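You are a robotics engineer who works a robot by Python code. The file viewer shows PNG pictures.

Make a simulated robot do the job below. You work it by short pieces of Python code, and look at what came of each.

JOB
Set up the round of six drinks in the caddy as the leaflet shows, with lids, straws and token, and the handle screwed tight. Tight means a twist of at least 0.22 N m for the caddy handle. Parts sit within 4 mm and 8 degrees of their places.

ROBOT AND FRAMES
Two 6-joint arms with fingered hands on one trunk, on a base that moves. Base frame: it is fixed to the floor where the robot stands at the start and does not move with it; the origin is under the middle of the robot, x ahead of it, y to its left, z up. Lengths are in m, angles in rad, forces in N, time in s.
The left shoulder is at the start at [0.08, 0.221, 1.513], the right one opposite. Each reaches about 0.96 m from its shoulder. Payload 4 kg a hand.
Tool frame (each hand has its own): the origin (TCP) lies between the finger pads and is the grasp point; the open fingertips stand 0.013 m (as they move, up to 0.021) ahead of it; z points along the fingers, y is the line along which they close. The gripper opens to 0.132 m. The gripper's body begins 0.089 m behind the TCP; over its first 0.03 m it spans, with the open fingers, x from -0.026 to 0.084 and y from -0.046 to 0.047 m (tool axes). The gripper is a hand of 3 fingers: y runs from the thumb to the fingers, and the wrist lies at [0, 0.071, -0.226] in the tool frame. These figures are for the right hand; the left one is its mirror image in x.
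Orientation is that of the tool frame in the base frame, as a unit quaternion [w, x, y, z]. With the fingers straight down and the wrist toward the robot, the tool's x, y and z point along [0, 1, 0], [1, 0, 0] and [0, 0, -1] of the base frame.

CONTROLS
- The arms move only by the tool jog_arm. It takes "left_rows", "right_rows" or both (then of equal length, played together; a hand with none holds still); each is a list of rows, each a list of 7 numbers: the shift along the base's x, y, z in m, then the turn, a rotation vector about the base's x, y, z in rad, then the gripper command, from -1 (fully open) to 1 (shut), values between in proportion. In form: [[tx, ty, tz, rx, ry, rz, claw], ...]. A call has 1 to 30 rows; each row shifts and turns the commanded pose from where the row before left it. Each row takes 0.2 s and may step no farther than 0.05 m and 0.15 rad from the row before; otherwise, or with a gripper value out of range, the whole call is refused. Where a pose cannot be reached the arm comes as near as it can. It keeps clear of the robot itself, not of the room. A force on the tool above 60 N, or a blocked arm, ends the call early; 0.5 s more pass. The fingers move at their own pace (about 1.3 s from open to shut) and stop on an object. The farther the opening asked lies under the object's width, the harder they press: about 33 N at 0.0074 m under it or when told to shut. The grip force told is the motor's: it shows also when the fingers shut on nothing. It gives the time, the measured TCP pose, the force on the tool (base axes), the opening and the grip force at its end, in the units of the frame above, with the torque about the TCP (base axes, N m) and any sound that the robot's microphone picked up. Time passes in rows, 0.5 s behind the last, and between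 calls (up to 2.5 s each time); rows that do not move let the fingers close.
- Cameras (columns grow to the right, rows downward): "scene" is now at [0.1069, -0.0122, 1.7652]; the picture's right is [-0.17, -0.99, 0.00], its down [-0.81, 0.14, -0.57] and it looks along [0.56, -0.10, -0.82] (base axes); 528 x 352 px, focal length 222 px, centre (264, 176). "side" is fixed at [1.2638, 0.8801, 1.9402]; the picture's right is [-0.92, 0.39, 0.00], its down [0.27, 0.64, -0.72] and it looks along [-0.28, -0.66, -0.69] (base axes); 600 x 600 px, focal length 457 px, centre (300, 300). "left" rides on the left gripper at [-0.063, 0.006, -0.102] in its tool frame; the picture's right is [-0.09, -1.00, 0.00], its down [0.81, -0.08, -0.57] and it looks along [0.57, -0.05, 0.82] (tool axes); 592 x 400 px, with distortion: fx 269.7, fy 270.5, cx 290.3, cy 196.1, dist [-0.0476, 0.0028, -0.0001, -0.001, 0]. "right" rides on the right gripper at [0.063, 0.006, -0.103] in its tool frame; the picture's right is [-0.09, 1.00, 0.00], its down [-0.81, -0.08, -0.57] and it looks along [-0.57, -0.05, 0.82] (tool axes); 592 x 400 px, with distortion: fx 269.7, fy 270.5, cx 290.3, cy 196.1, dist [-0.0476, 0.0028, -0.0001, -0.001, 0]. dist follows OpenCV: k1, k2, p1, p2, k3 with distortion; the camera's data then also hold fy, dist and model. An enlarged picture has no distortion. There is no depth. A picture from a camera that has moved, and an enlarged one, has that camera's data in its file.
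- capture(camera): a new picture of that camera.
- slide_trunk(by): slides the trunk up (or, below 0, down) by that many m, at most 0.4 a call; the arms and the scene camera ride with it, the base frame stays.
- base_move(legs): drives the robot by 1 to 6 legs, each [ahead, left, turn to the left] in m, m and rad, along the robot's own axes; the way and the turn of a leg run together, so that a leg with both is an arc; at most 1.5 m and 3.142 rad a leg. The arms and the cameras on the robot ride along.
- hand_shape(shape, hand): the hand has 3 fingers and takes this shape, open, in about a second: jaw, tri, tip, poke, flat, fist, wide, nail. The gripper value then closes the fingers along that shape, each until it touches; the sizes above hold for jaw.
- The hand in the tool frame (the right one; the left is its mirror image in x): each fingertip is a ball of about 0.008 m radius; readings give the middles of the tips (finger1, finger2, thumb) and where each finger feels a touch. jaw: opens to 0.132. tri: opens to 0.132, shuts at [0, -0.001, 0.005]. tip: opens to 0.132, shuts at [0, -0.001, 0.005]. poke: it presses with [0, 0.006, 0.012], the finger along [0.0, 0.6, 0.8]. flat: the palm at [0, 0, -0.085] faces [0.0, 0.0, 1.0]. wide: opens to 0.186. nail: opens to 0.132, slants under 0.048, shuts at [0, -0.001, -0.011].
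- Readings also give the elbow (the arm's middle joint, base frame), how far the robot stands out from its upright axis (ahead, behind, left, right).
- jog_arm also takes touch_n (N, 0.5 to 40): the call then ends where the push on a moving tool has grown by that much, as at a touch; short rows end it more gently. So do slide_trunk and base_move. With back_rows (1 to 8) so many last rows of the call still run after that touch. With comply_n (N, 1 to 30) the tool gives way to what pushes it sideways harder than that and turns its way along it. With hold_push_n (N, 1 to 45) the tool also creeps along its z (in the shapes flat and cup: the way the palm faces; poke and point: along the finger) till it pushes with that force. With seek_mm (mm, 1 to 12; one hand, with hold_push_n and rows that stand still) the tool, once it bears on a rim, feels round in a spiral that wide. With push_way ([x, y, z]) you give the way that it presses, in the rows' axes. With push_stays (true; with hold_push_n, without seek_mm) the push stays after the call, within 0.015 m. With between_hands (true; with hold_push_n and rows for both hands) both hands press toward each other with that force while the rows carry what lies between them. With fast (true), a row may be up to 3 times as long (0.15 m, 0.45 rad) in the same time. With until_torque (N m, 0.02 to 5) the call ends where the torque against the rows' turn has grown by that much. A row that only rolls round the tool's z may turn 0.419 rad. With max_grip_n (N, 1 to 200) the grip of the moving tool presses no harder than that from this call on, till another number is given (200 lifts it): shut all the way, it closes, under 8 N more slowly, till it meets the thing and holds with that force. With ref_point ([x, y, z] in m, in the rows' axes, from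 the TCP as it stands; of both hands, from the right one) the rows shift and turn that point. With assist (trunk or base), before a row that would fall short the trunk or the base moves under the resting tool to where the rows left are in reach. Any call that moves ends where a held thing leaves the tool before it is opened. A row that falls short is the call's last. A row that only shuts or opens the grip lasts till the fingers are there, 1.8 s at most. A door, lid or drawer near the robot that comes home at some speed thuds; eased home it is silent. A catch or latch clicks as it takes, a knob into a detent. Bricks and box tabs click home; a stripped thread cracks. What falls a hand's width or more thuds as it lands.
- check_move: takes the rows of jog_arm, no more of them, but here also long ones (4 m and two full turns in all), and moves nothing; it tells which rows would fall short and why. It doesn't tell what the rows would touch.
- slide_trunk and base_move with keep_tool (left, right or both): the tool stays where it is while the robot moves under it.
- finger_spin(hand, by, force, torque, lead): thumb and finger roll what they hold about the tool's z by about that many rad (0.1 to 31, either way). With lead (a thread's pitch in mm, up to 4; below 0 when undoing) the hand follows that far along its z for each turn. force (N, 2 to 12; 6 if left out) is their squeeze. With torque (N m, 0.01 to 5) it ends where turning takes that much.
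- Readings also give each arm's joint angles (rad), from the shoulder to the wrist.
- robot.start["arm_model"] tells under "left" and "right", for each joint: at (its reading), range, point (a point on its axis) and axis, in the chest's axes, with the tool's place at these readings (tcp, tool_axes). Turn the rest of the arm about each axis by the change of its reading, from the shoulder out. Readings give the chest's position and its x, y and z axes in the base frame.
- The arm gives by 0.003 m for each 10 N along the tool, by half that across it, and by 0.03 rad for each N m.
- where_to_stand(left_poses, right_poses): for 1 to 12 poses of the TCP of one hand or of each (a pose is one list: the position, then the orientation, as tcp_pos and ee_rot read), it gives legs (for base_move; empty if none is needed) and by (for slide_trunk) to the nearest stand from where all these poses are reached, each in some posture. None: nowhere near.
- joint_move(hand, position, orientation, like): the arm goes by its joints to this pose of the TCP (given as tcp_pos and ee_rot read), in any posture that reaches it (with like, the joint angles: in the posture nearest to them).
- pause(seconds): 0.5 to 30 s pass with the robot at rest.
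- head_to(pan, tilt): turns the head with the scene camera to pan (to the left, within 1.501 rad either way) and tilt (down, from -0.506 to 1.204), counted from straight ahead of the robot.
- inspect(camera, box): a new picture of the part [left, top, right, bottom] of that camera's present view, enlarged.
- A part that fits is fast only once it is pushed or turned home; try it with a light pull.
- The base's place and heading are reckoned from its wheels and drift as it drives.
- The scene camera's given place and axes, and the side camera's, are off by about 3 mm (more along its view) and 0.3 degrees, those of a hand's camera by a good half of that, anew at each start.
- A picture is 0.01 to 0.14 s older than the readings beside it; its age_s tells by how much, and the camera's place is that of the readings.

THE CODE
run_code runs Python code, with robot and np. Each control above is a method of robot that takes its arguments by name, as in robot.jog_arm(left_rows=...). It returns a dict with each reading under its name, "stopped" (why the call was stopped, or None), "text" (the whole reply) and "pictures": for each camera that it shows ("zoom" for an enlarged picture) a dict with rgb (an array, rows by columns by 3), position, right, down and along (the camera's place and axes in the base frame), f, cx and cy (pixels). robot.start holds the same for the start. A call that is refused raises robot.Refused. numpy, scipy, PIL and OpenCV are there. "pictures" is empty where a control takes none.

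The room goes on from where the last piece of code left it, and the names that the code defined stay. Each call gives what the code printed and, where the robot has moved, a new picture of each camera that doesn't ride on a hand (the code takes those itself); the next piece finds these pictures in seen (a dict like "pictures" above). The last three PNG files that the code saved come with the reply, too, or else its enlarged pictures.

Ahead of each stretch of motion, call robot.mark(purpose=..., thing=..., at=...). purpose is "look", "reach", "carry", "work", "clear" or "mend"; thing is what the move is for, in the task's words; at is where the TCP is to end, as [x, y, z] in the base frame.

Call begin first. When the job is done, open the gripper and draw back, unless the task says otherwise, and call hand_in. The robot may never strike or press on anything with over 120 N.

Request:
begin()

```text
The code runs in /workdir/runs/start0.
clock: 0.0
left_tcp_pos: [0.5283, 0.6816, 1.0833]
left_ee_rot: [-0.002, 0.708, 0.706, 0.0]
left_force: [-0.4, 0.3, -0.5]
left_torque: [-0.02, 0.01, -0.01]
left_width: 0.1319
left_grasp_force: 0.1
left_shape: jaw
left_fingertips: [[-0.0127, 0.0737, 0.0046], [0.0124, 0.0739, 0.006], [0.001, -0.0746, 0.0044]]
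left_joint angles: [0.73, 1.166, 0.0, 0.255, -0.475, -1.937, -0.784]
left_elbow: [0.3499, 0.4606, 1.4033]
right_tcp_pos: [0.5294, -0.682, 1.0846]
right_ee_rot: [-0.001, 0.708, 0.707, -0.001]
right_force: [0.1, -0.5, 0.1]
right_torque: [-0.05, 0.01, 0.01]
right_width: 0.1321
right_grasp_force: 0.1
right_shape: jaw
right_fingertips: [[0.0122, 0.074, 0.0057], [-0.0122, 0.0742, 0.0052], [0.0001, -0.0751, 0.004]]
right_joint angles: [0.73, 1.155, 0.0, 0.278, -0.476, -1.948, -0.789]
right_elbow: [0.3488, -0.4616, 1.395]
trunk travel left (down, up): [-0.766, 0.074]
robot x, y, heading: [-0.0003, -0.0008, 0.002]
stands out: [0.667, 0.29, 0.737, 0.737]
chest position: [0.0041, -0.0001, 1.5123]
chest axes: [[1.0, 0.0, -0.0034], [0.0, 1.0, 0.0], [0.0034, 0.0, 1.0]]
head pan, tilt: [-0.169, 0.963]
at 0 s; pictures: scene, side
```

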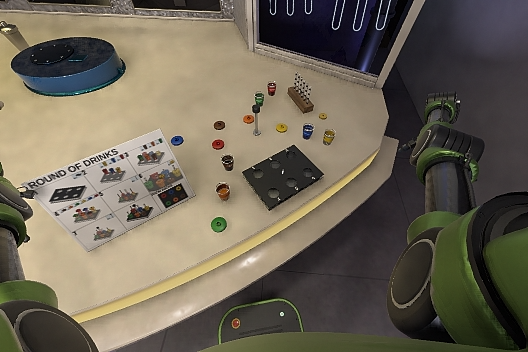

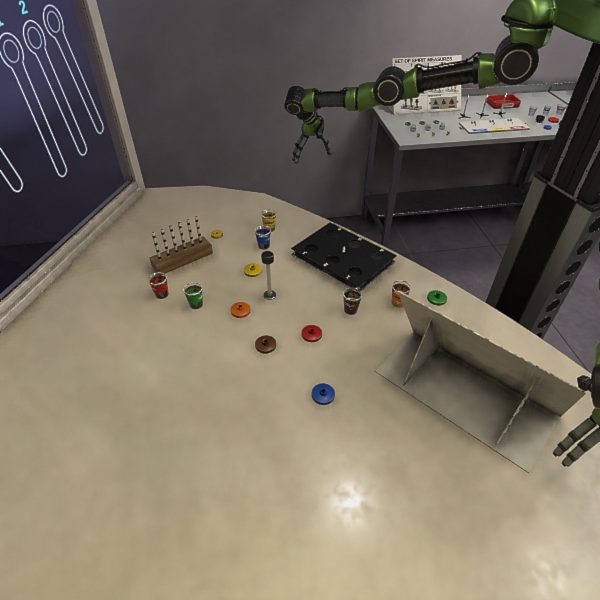

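```python
from PIL import Image
import cv2, os
def save(p,name,scale=1):
    im=Image.fromarray(np.asarray(p['rgb']).astype(np.uint8))
    if scale!=1: im=im.resize((int(im.width*scale),int(im.height*scale)),Image.LANCZOS)
    im.save(name)
r=robot.inspect(camera='scene',box=[15,120,205,255])
print(r['text'])
z=r['pictures']['zoom']; print({k:(v if k!='rgb' else np.asarray(v).shape) for k,v in z.items()})
save(z,'a.png')
print(robot.start.keys())
print(robot.start['arm_model'])
```

```text
2.61 times; it has an f, cx and cy of its own
{'position': array([ 0.1069, -0.0122,  1.7652]), 'right': array([-1.686e-01, -9.857e-01,  6.000e-04]), 'down': array([-0.8111,  0.1384, -0.5683]), 'along': array([ 0.5601, -0.0963, -0.8228]), 'f': 577.6, 'cx': 665.5, 'cy': 146.0, 'age_s': 0.111, 'rgb': (352, 528, 3)}
dict_keys(['stopped', 'text', 'clock', 'left_tcp_pos', 'left_ee_rot', 'left_force', 'left_torque', 'left_width', 'left_grasp_force', 'left_shape', 'left_fingertips', 'left_joint angles', 'left_elbow', 'right_tcp_pos', 'right_ee_rot', 'right_force', 'right_torque', 'right_width', 'right_grasp_force', 'right_shape', 'right_fingertips', 'right_joint angles', 'right_elbow', 'trunk travel left (down, up)', 'robot x, y, heading', 'stands out', 'chest position', 'chest axes', 'head pan, tilt', 'pictures', 'arm_model'])
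{'left': {'at': [0.72955, 1.16553, 0.0, 0.25429, -0.47508, -1.93644, -0.78278], 'range': [[-1.8675, 1.8675], [-1.15192, 2.16421], [0.0, 0.0], [0.03491, 2.56563], [-2.86234, 2.86234], [-2.00713, 2.00713], [-3.00197, 3.00197]], 'point': [[0.0745, 0.2208, 0.104], [0.0749, 0.2208, 0.0004], [0.1521, 0.2898, -0.0437], [0.3433, 0.4605, -0.1116], [0.4199, 0.5288, -0.1654], [0.5914, 0.6821, -0.1997], [0.5467, 0.6821, -0.2536]], 'axis': [[-0.0034, 0.0, 1.0], [0.6666, -0.7454, 0.0023], [0.0, 0.0, 0.0], [0.6666, -0.7454, 0.0023], [-0.7375, -0.659, 0.1479], [0.543, -0.7087, -0.4504], [0.6388, 0.0005, 0.7694]], 'slides': [False, False, False, False, False, False, False], 'tcp': [0.5219, 0.682, -0.4257], 'tool_axes': [[-0.0005, 1.0, -0.0002], [1.0, 0.0005, 0.0052], [0.0052, -0.0002, -1.0]]}, 'right': {'at': [0.72972, 1.15523, 0.0, 0.27733, -0.47735, -1.94744, -0.78941], 'range': [[-1.8675, 1.8675], [-1.15192, 2.16421], [0.0, 0.0], [0.03491, 2.56563], [-2.86234, 2.86234], [-2.00713, 2.00713], [-3.00197, 3.00197]], 'point': [[0.0745, -0.2208, 0.104], [0.0749, -0.2208, 0.0004], [0.1517, -0.2894, -0.0448], [0.3424, -0.4597, -0.1154], [0.4195, -0.5285, -0.1678], [0.5913, -0.6821, -0.1993], [0.5466, -0.682, -0.2532]], 'axis': [[0.0034, 0.0, -1.0], [-0.6666, -0.7454, -0.0023], [0.0, 0.0, 0.0], [-0.6666, -0.7454, -0.0023], [0.7387, -0.6603, -0.1354], [-0.5465, -0.7043, 0.4532], [-0.6385, 0.0003, -0.7696]], 'slides': [False, False, False, False, False, False, False], 'tcp': [0.5218, -0.682, -0.4253], 'tool_axes': [[0.0002, 1.0, 0.0002], [1.0, -0.0002, 0.0055], [0.0055, 0.0002, -1.0]]}}
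at 0 s; pictures: a.png
```

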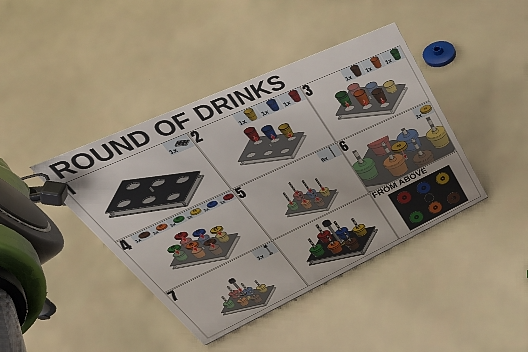

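```python
def zoom(cam,box,name=None,scale=1):
    z=robot.inspect(camera=cam,box=[int(b) for b in box])['pictures']['zoom']
    if name: save(z,name,scale)
    return z
zoom('scene',[110,130,198,190],'a.png',2)
zoom('scene',[115,170,203,229],'b.png',2)
zoom('scene',[50,185,138,244],'c.png',2)
```

```text
at 0 s; pictures: a.png, b.png, c.png
```

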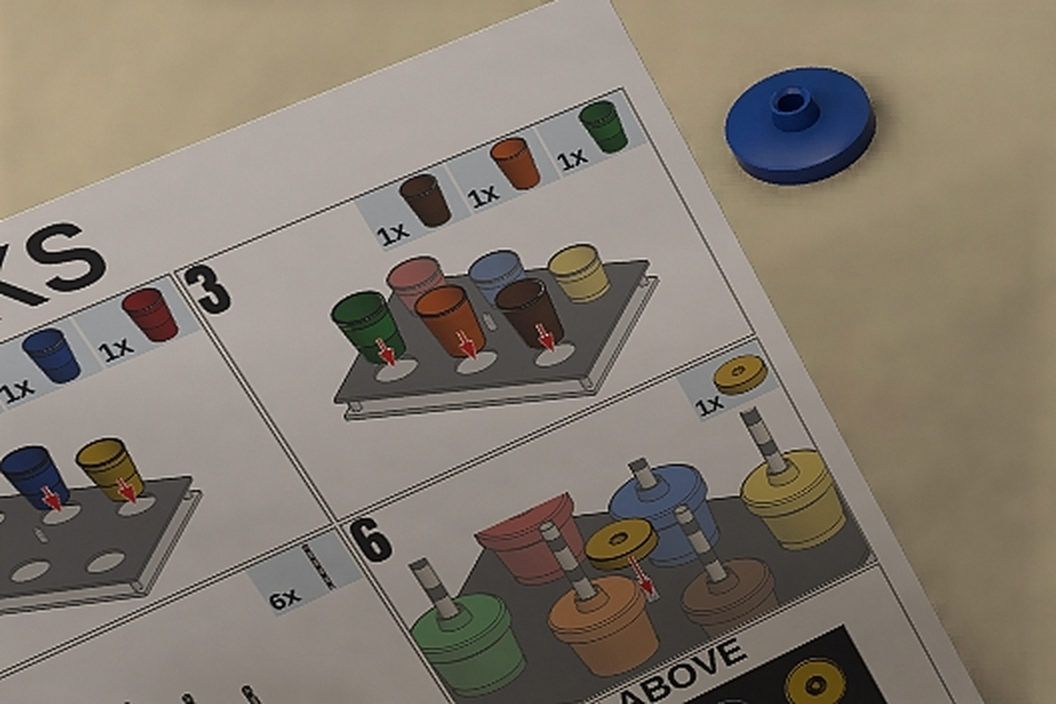

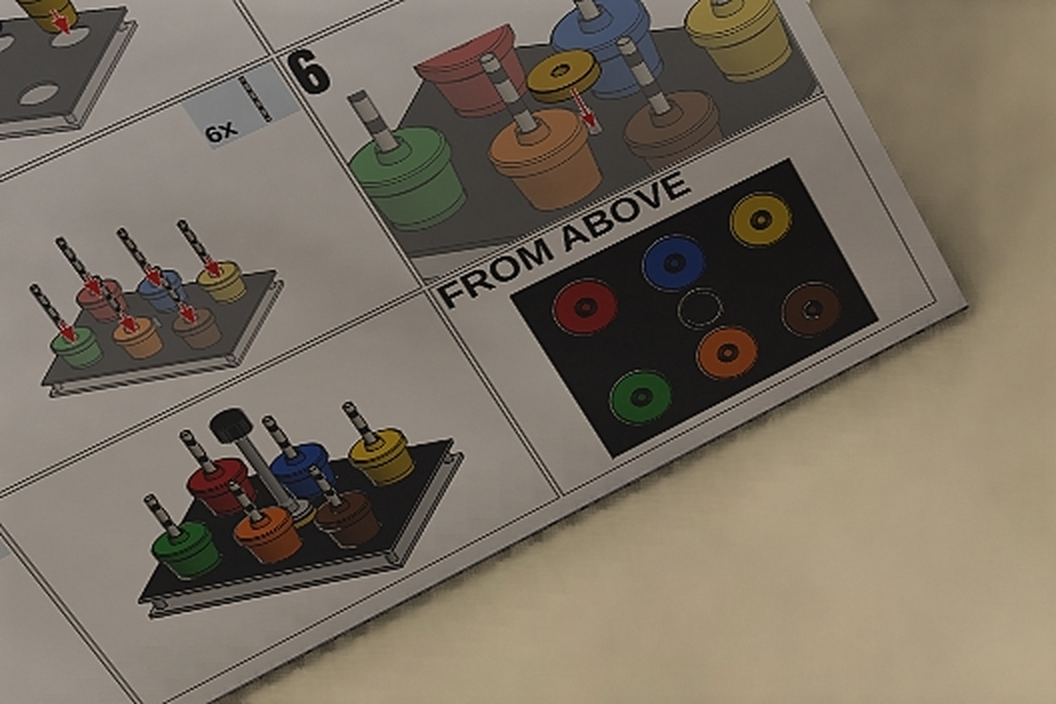

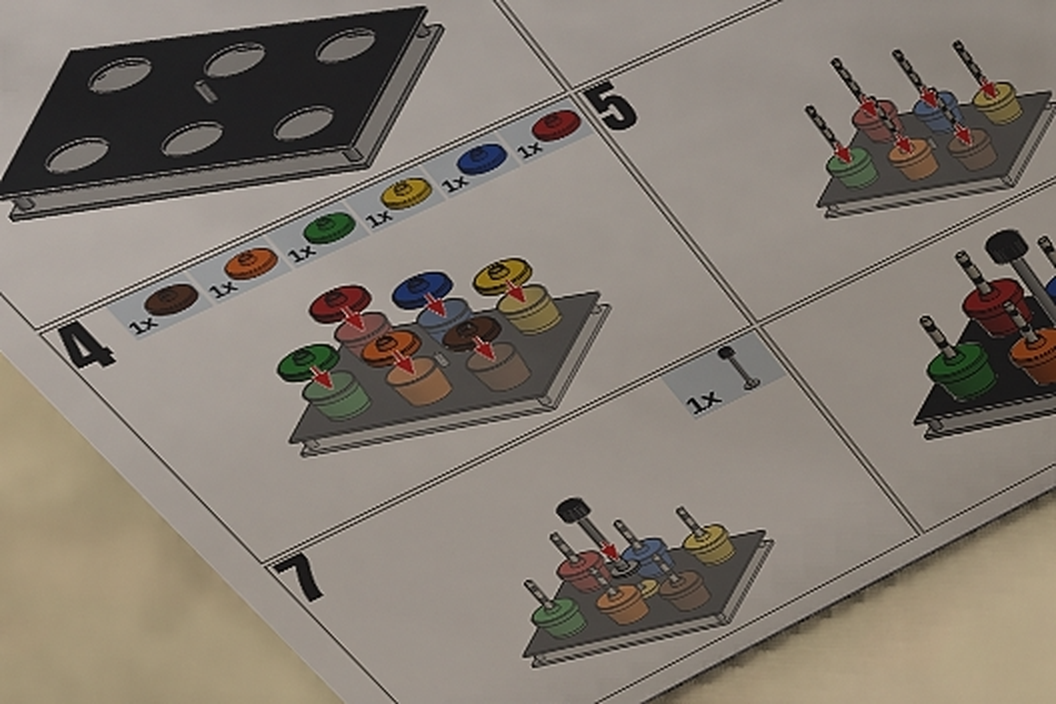

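```python
zoom('scene',[45,150,133,209],'a.png',2)
zoom('scene',[236,140,332,214],'b.png',2)
zoom('scene',[238,70,342,148],'c.png',2)
```

```text
at 0 s; pictures: a.png, b.png, c.png
```

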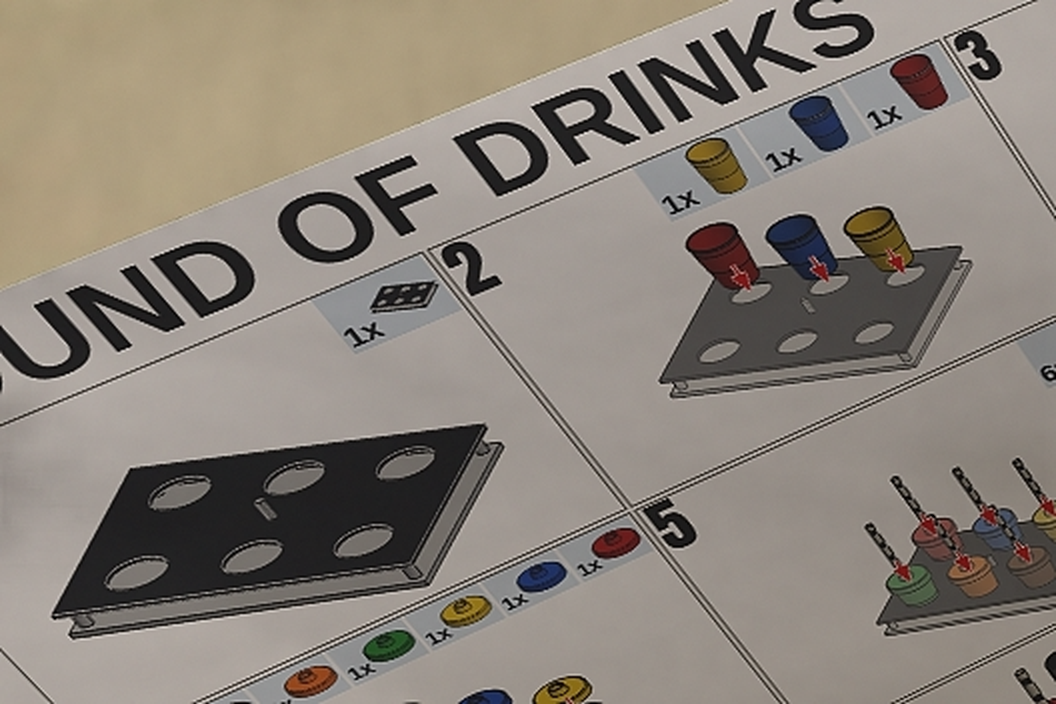

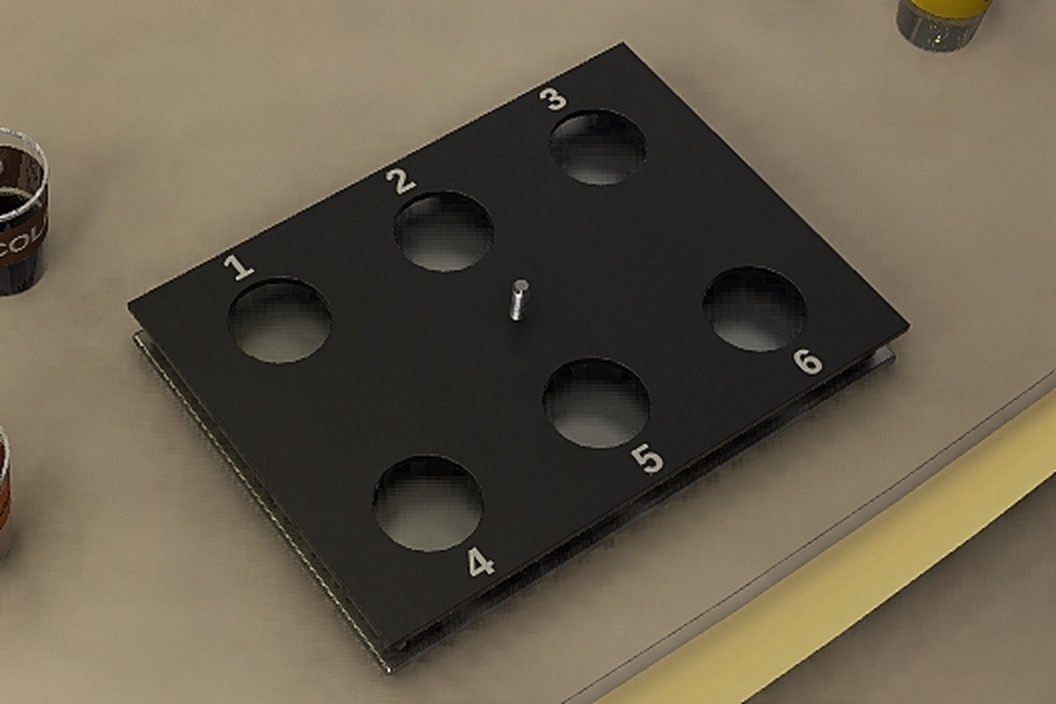

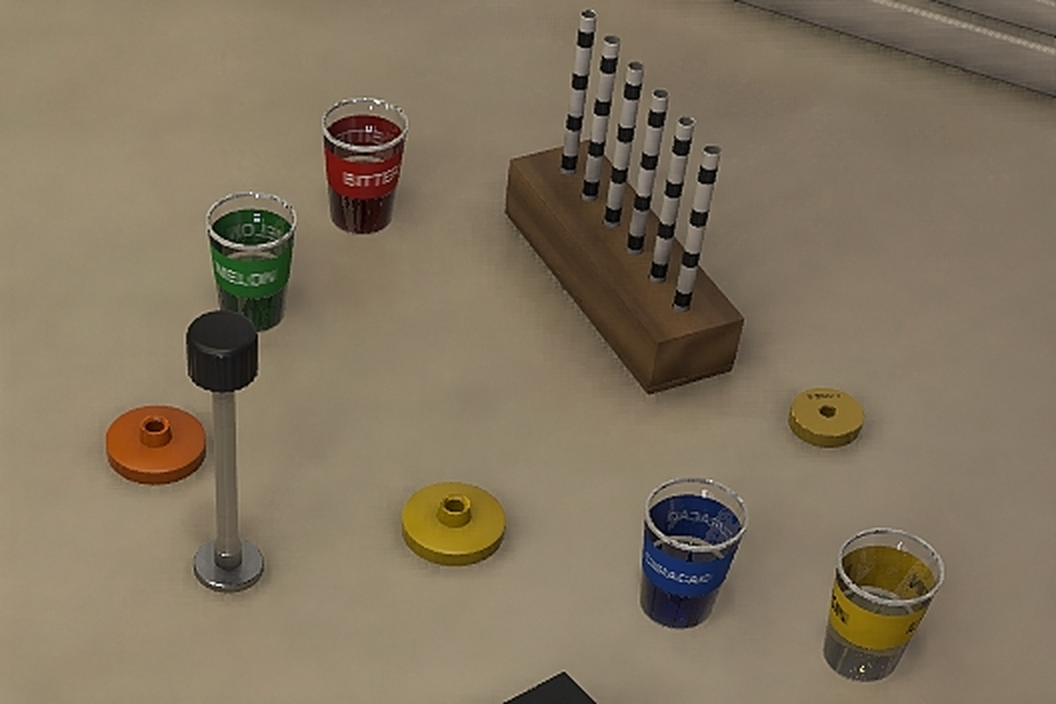

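```python
zoom('scene',[160,110,272,240],'a.png',2)
zoom('side',[140,200,290,350],'b.png',2)
zoom('side',[280,210,460,390],'c.png',2)
```

```text
at 0 s; pictures: a.png, b.png, c.png
```

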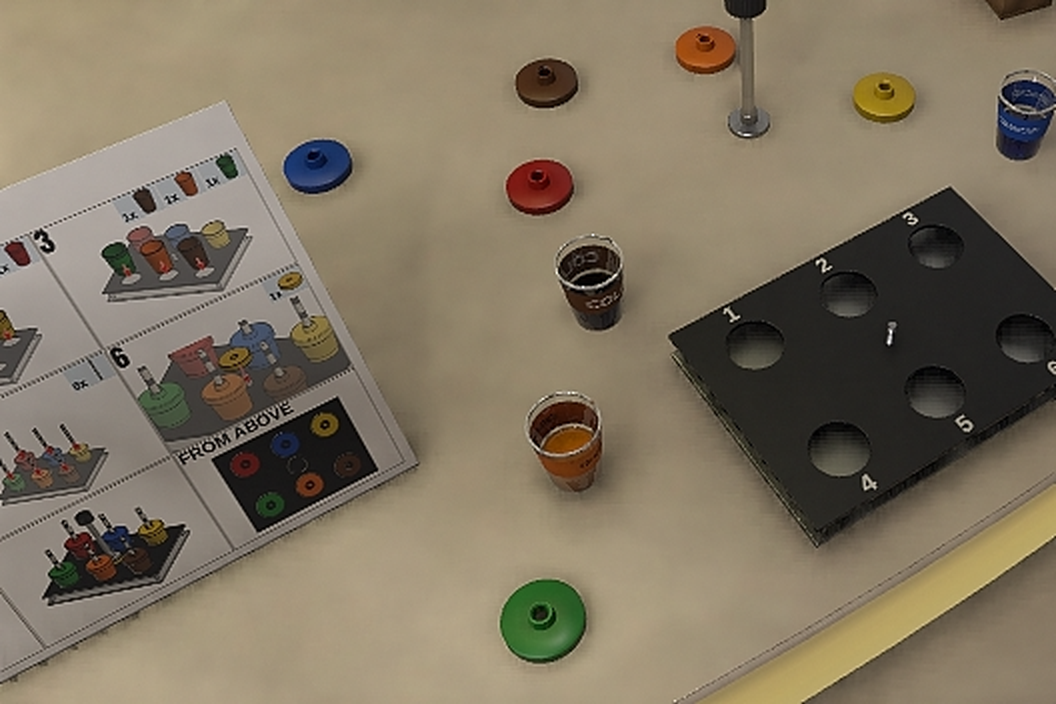

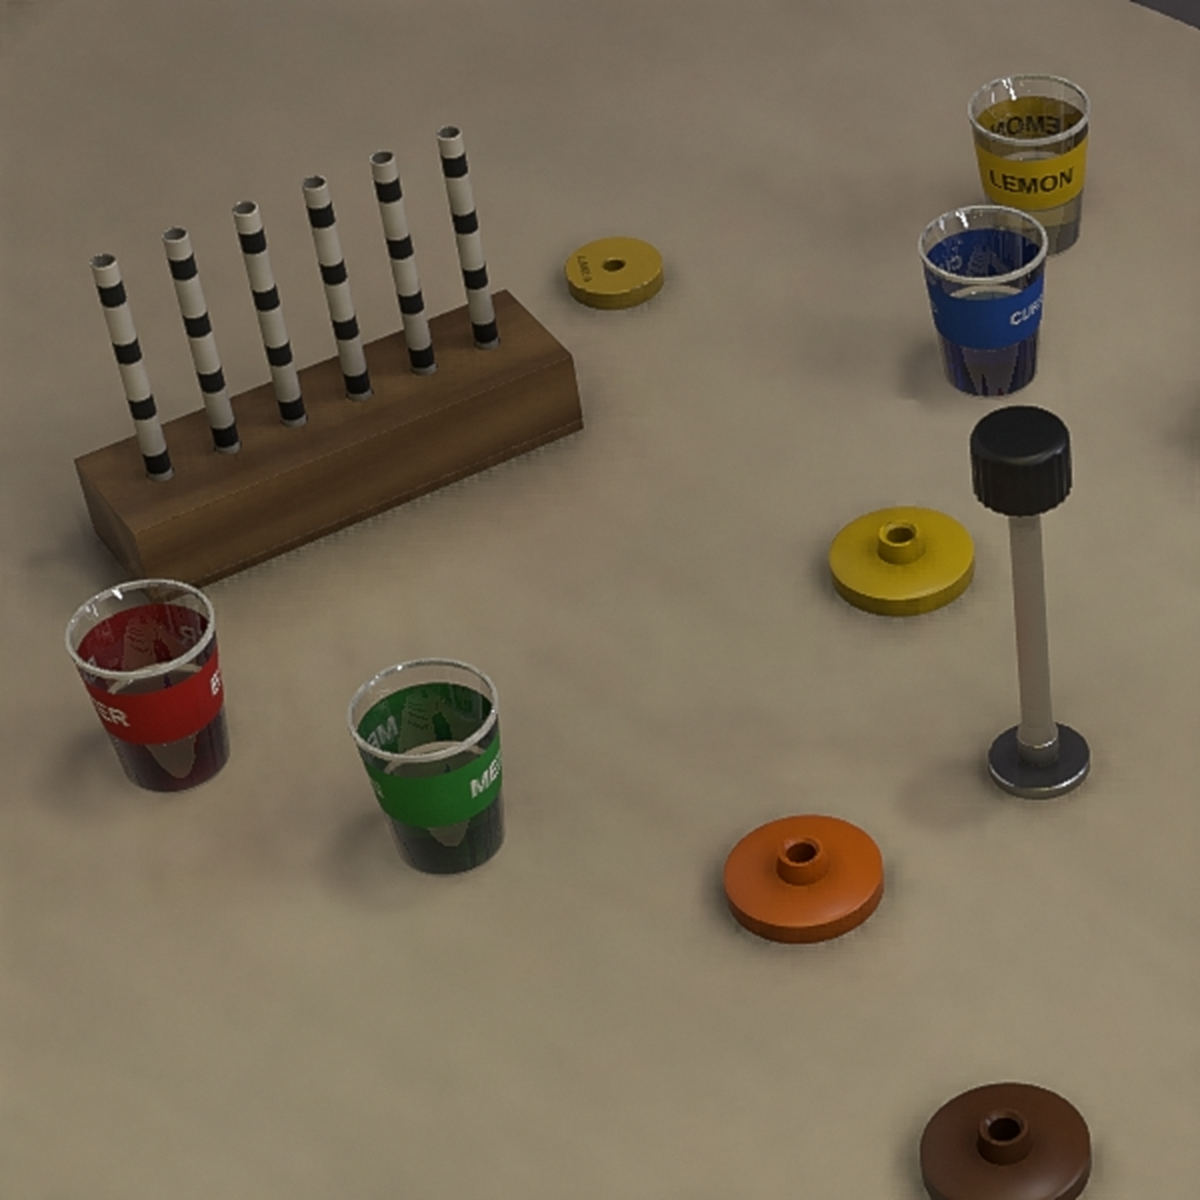

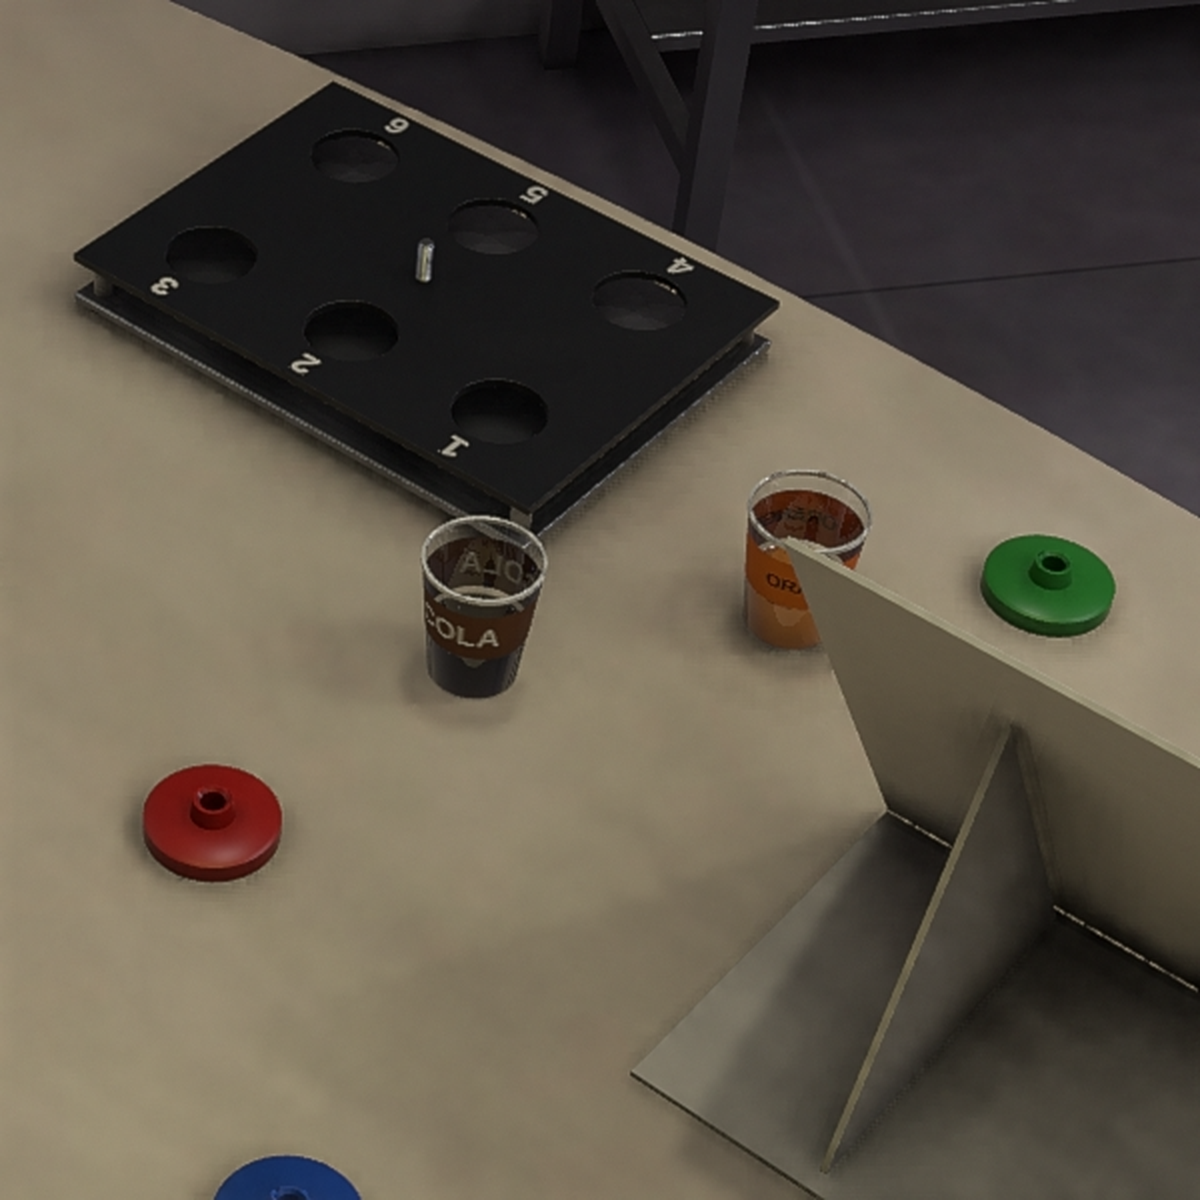

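```python
Z={}
Z['s1']=zoom('scene',[236,140,332,214]); Z['s2']=zoom('scene',[238,70,342,148]); Z['s3']=zoom('scene',[160,110,272,240])
Z['d1']=zoom('side',[140,200,290,350]); Z['d2']=zoom('side',[280,210,460,390])
for k,z in Z.items(): print(k,z['f'],z['cx'],z['cy'],z['rgb'].shape)
def ray(z,u,v,s=1):
    u=(u+0.5)/s-0.5 if s!=1 else u; v=(v+0.5)/s-0.5 if s!=1 else v
    d=np.array(z['along'])+np.array(z['right'])*(u-z['cx'])/z['f']+np.array(z['down'])*(v-z['cy'])/z['f']
    return np.array(z['position'],float),d/np.linalg.norm(d)
def tri(*rs):
    A=np.zeros((3,3));b=np.zeros(3)
    for o,d in rs:
        M=np.eye(3)-np.outer(d,d);A+=M;b+=M@o
    p=np.linalg.solve(A,b)
    return p,[np.linalg.norm(np.cross(p-o,d)) for o,d in rs]
def onz(r,z): o,d=r; return o+d*(z-o[2])/d[2]
def proj(z,p):
    q=np.atleast_2d(p)-np.array(z['position'])
    a=q@np.array(z['along'])
    return np.stack([z['cx']+z['f']*(q@np.array(z['right']))/a, z['cy']+z['f']*(q@np.array(z['down']))/a],-1)
np.set_printoptions(precision=4,suppress=True,linewidth=160)
pairs={
'c_1':('s1',128,303,'d2',529,511),'c_3':('s1',623,42,'d2',74,258),'c_6':('s1',910,325,'d2',333,82),'c_4':('s1',391,648,'d2',780,303),
'h1':('s1',280,320,'d2',499,411),'h2':('s1',444,231,'d2',351,331),'h3':('s1',597,146,'d2',211,255),'h4':('s1',428,503,'d2',640,300),'h5':('s1',597,403,'d2',493,226),'h6':('s1',755,308,'d2',355,156),
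'stud':('s1',521,285,'d2',426,243),'base4':('s1',390,672,'d2',770,344),
'red':('s2',365,126,'d1',141,628),'green':('s2',252,221,'d1',424,709),'blue':('s2',695,514,'d1',984,245),'yellow':('s2',890,566,'d1',1029,109),
'cola':('s3',589,263,'d2',484,560),'orange':('s3',564,424,'d2',810,511),
'Lor':('s2',155,425,'d1',801,851),'Lye':('s2',454,505,'d1',899,534),'Lbr':('s3',545,72,'d1',1003,1128),'Lre':('s3',539,174,'d2',212,800),'Lgr':('s3',541,613,'d2',1052,563),
'token':('s2',827,411,'d1',614,265),'knob':('s2',222,335,'d1',1020,433),
'st1':('s2',588,14,'d1',104,260),'st2':('s2',611,40,'d1',176,233),'st3':('s2',635,66,'d1',246,207),'st4':('s2',660,93,'d1',315,182),'st5':('s2',686,121,'d1',382,157),'st6':('s2',711,150,'d1',449,132),
'blockT':('s2',744,319,'d1',506,290),'blockT2':('s2',656,342,'d1',571,354),'blockB':('s2',650,393,'d1',583,428),
}
P={}
for k,(a,u,v,b,u2,v2) in pairs.items():
    p,e=tri(ray(Z[a],u,v,2),ray(Z[b],u2,v2,2)); P[k]=p; print(k,p,np.round(e[0]*2000,1))
```

```text
s1 1053.7 168.9 171.2 (352, 528, 3)
s2 999.7 146.7 478.4 (352, 528, 3)
s3 599.8 394.0 178.7 (352, 528, 3)
d1 1828.8 640.0 400.0 (600, 600, 3)
d2 1524.0 66.7 300.0 (600, 600, 3)
c_1 [ 0.6786 -0.0143  0.9837] 4.3
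c_3 [ 0.7997 -0.2779  0.9814] 5.2
c_6 [ 0.609  -0.3651  0.9824] 7.7
c_4 [ 0.4875 -0.1015  0.9836] 5.5
h1 [ 0.6577 -0.0819  0.9843] 5.8
h2 [ 0.6961 -0.1657  0.9835] 6.2
h3 [ 0.7349 -0.249   0.9834] 6.9
h4 [ 0.552  -0.1298  0.9847] 6.0
h5 [ 0.5905 -0.2138  0.9838] 6.8
h6 [ 0.629  -0.2974  0.9835] 6.9
stud [ 0.6437 -0.1894  1.0058] 6.4
base4 [ 0.489  -0.1018  0.9576] 5.0
red [ 1.2485 -0.2559  1.0173] 6.8
green [ 1.1604 -0.1684  1.0182] 5.3
blue [ 0.8679 -0.3638  1.0182] 7.2
yellow [ 0.8134 -0.4546  1.0179] 8.0
cola [0.7342 0.0403 1.0196] 4.9
orange [0.5851 0.0697 1.0207] 4.2
Lor [ 1.0431 -0.0906  0.9694] 4.7
Lye [ 0.9483 -0.2521  0.9687] 7.0
Lbr [1.0205 0.0685 0.9695] 3.8
Lre [0.8847 0.0816 0.9707] 2.0
Lgr [0.464  0.1008 0.9708] 4.9
token [ 1.0025 -0.4963  0.9581] 7.8
knob [ 0.9364 -0.1195  1.1138] 6.6
st1 [ 1.2222 -0.3862  1.0948] 7.1
st2 [ 1.1927 -0.3929  1.095 ] 7.5
st3 [ 1.1635 -0.3997  1.0951] 7.4
st4 [ 1.1343 -0.4068  1.0949] 7.1
st5 [ 1.1053 -0.4142  1.0946] 7.2
st6 [ 1.0759 -0.4205  1.0948] 7.8
blockT [ 1.0589 -0.4555  0.9875] 7.6
blockT2 [ 1.0453 -0.3963  0.9893] 8.3
blockB [ 1.0456 -0.3981  0.9492] 6.1
at 0 s; pictures: 014_zoom.png, 015_zoom.png, 016_zoom.png
```

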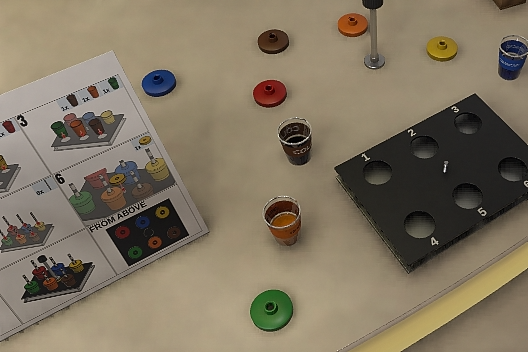

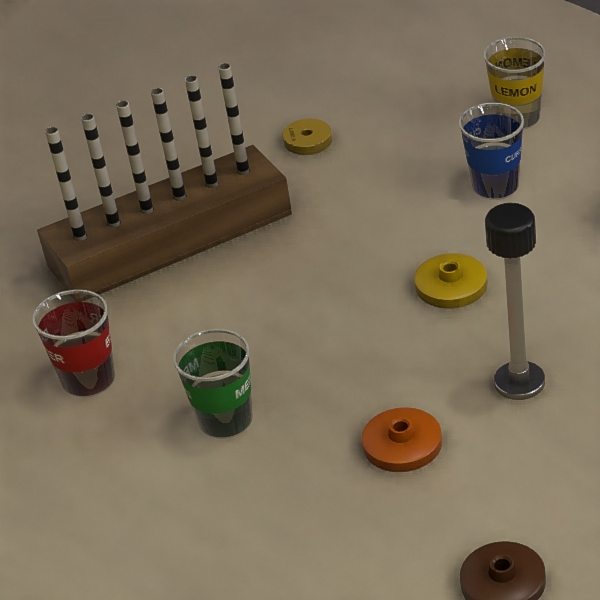

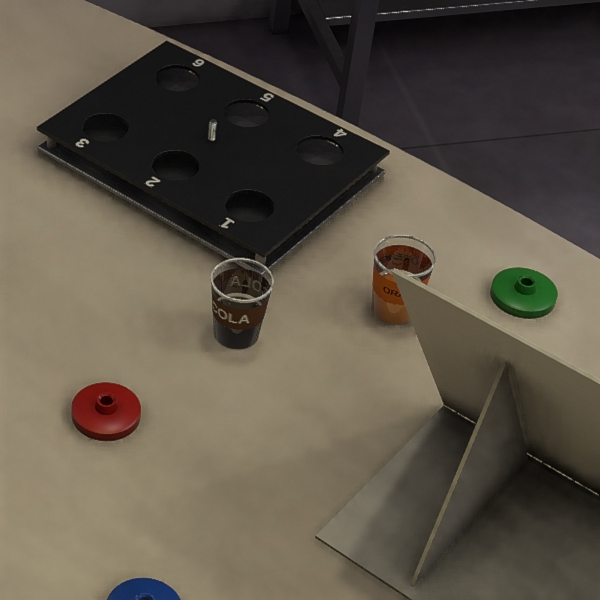

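```python
S0=robot.start['pictures']['scene']; D0=robot.start['pictures']['side']
zoom('scene',[150,120,450,352],'a.png',2)
zoom('side',[100,120,600,450],'b.png',2)
for name,pts,z in [('edge',[(70,315),(130,297),(180,277),(250,247),(300,213),(340,184),(378,153),(388,115),(383,90)],0.95),('floor',[(260,299),(220,320),(302,315),(150,340),(200,318),(250,289),(300,252),(350,210),(392,172),(396,140)],0.0),('base',[(260,299),(220,320),(302,315)],0.25)]:
    print(name,[np.round(onz(ray(S0,u,v),z)[:2],3).tolist() for u,v in pts])
print('side edge',[np.round(onz(ray(D0,u,v),0.95)[:2],3).tolist() for u,v in [(145,188),(210,185),(265,193),(330,219),(400,255),(500,312),(590,370)]])
print('wall',[np.round(onz(ray(D0,u,v),0.95)[:2],3).tolist() for u,v in [(145,190),(0,335)]])
from scipy.spatial.transform import Rotation as Rot
def quat(R):
    q=Rot.from_matrix(R).as_quat(); return [q[3],q[0],q[1],q[2]]
def q2R(q): return Rot.from_quat([q[1],q[2],q[3],q[0]]).as_matrix()
def Rdown(yaw):
    # yaw = heading of tool y (thumb->fingers)
    y=np.array([np.cos(yaw),np.sin(yaw),0]);z=np.array([0,0,-1.]);x=np.cross(y,z)
    return np.stack([x,y,z],1)
for yaw in [0,90,180,-90]:
    r=robot.where_to_stand(right_poses=[[1.2485,-0.256,1.005]+quat(Rdown(np.radians(yaw)))])
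    print(yaw,r['text'])
```

```text
edge [[0.244, 0.578], [0.264, 0.402], [0.298, 0.244], [0.359, -0.004], [0.46, -0.22], [0.564, -0.427], [0.702, -0.672], [0.95, -0.852], [1.169, -0.933]]
floor [[0.282, -0.015], [0.205, 0.268], [0.14, -0.279], [0.173, 0.716], [0.239, 0.4], [0.356, 0.046], [0.548, -0.375], [0.825, -0.9], [1.144, -1.465], [1.537, -1.72]]
base [[0.257, -0.014], [0.191, 0.229], [0.135, -0.242]]
side edge [[1.189, -0.944], [0.933, -0.861], [0.741, -0.709], [0.577, -0.432], [0.45, -0.137], [0.32, 0.222], [0.247, 0.492]]
wall [[1.192, -0.928], [1.714, -0.273]]
0 legs: None
by: None
90 legs: None
by: None
180 legs: [[0.375, -0.45, 0.0], [0.0, 0.0, 1.047]]
by: -0.2
-90 legs: None
by: None
at 0 s; pictures: scene, side, a.png, b.png
```

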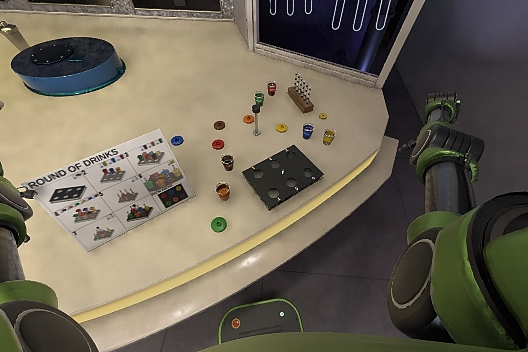

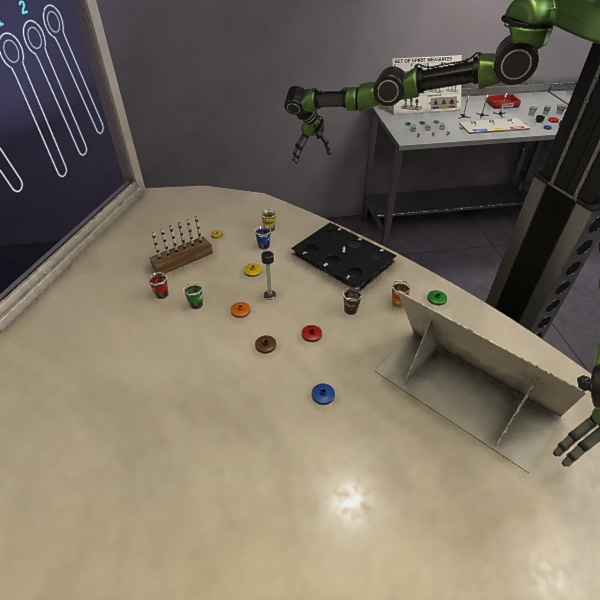

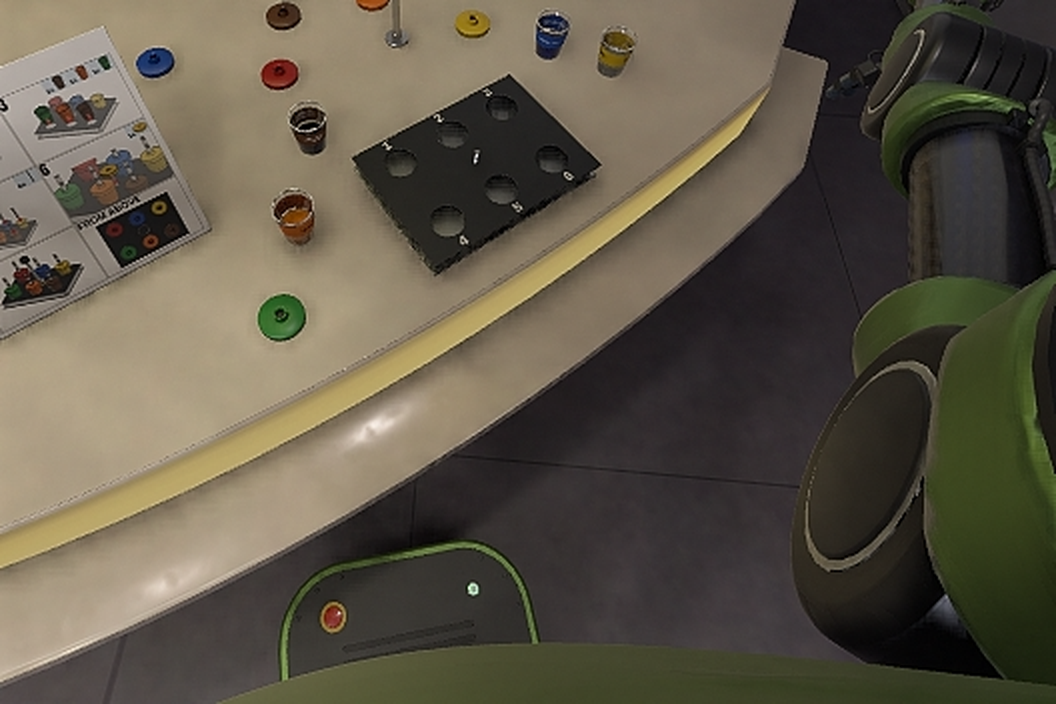

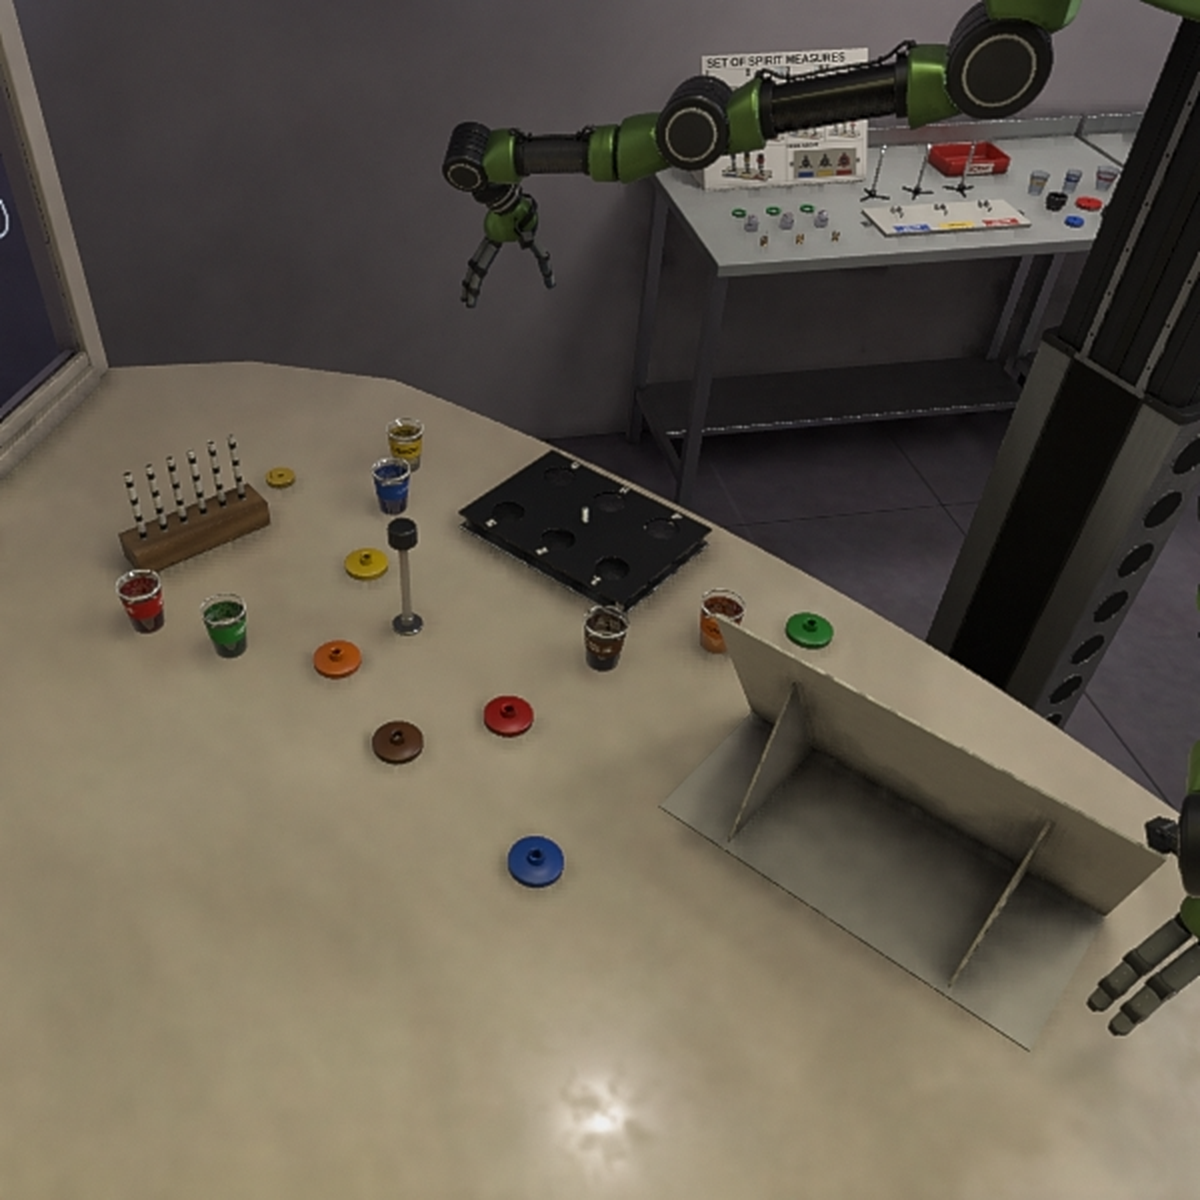

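```python
r=robot.capture(camera='right'); R0=r['pictures']['right']; save(R0,'a.png',2)
print({k:v for k,v in R0.items() if k!='rgb'})
r=robot.capture(camera='left'); L0=r['pictures']['left']; save(L0,'b.png',2)
Z['s4']=zoom('scene',[320,90,440,210],'c.png',2)
```

```text
{'position': array([ 0.5354, -0.6207,  1.1875]), 'right': array([ 0.9958, -0.0919, -0.0013]), 'down': array([-0.0744, -0.8143,  0.5756]), 'along': array([-0.0539, -0.5731, -0.8177]), 'f': 269.7, 'cx': 290.3, 'cy': 196.1, 'fy': 270.5, 'dist': array([-0.0476,  0.0028, -0.0001, -0.001 ,  0.    ]), 'model': 'radial', 'age_s': 0.109}
at 0 s; pictures: a.png, b.png, c.png
```

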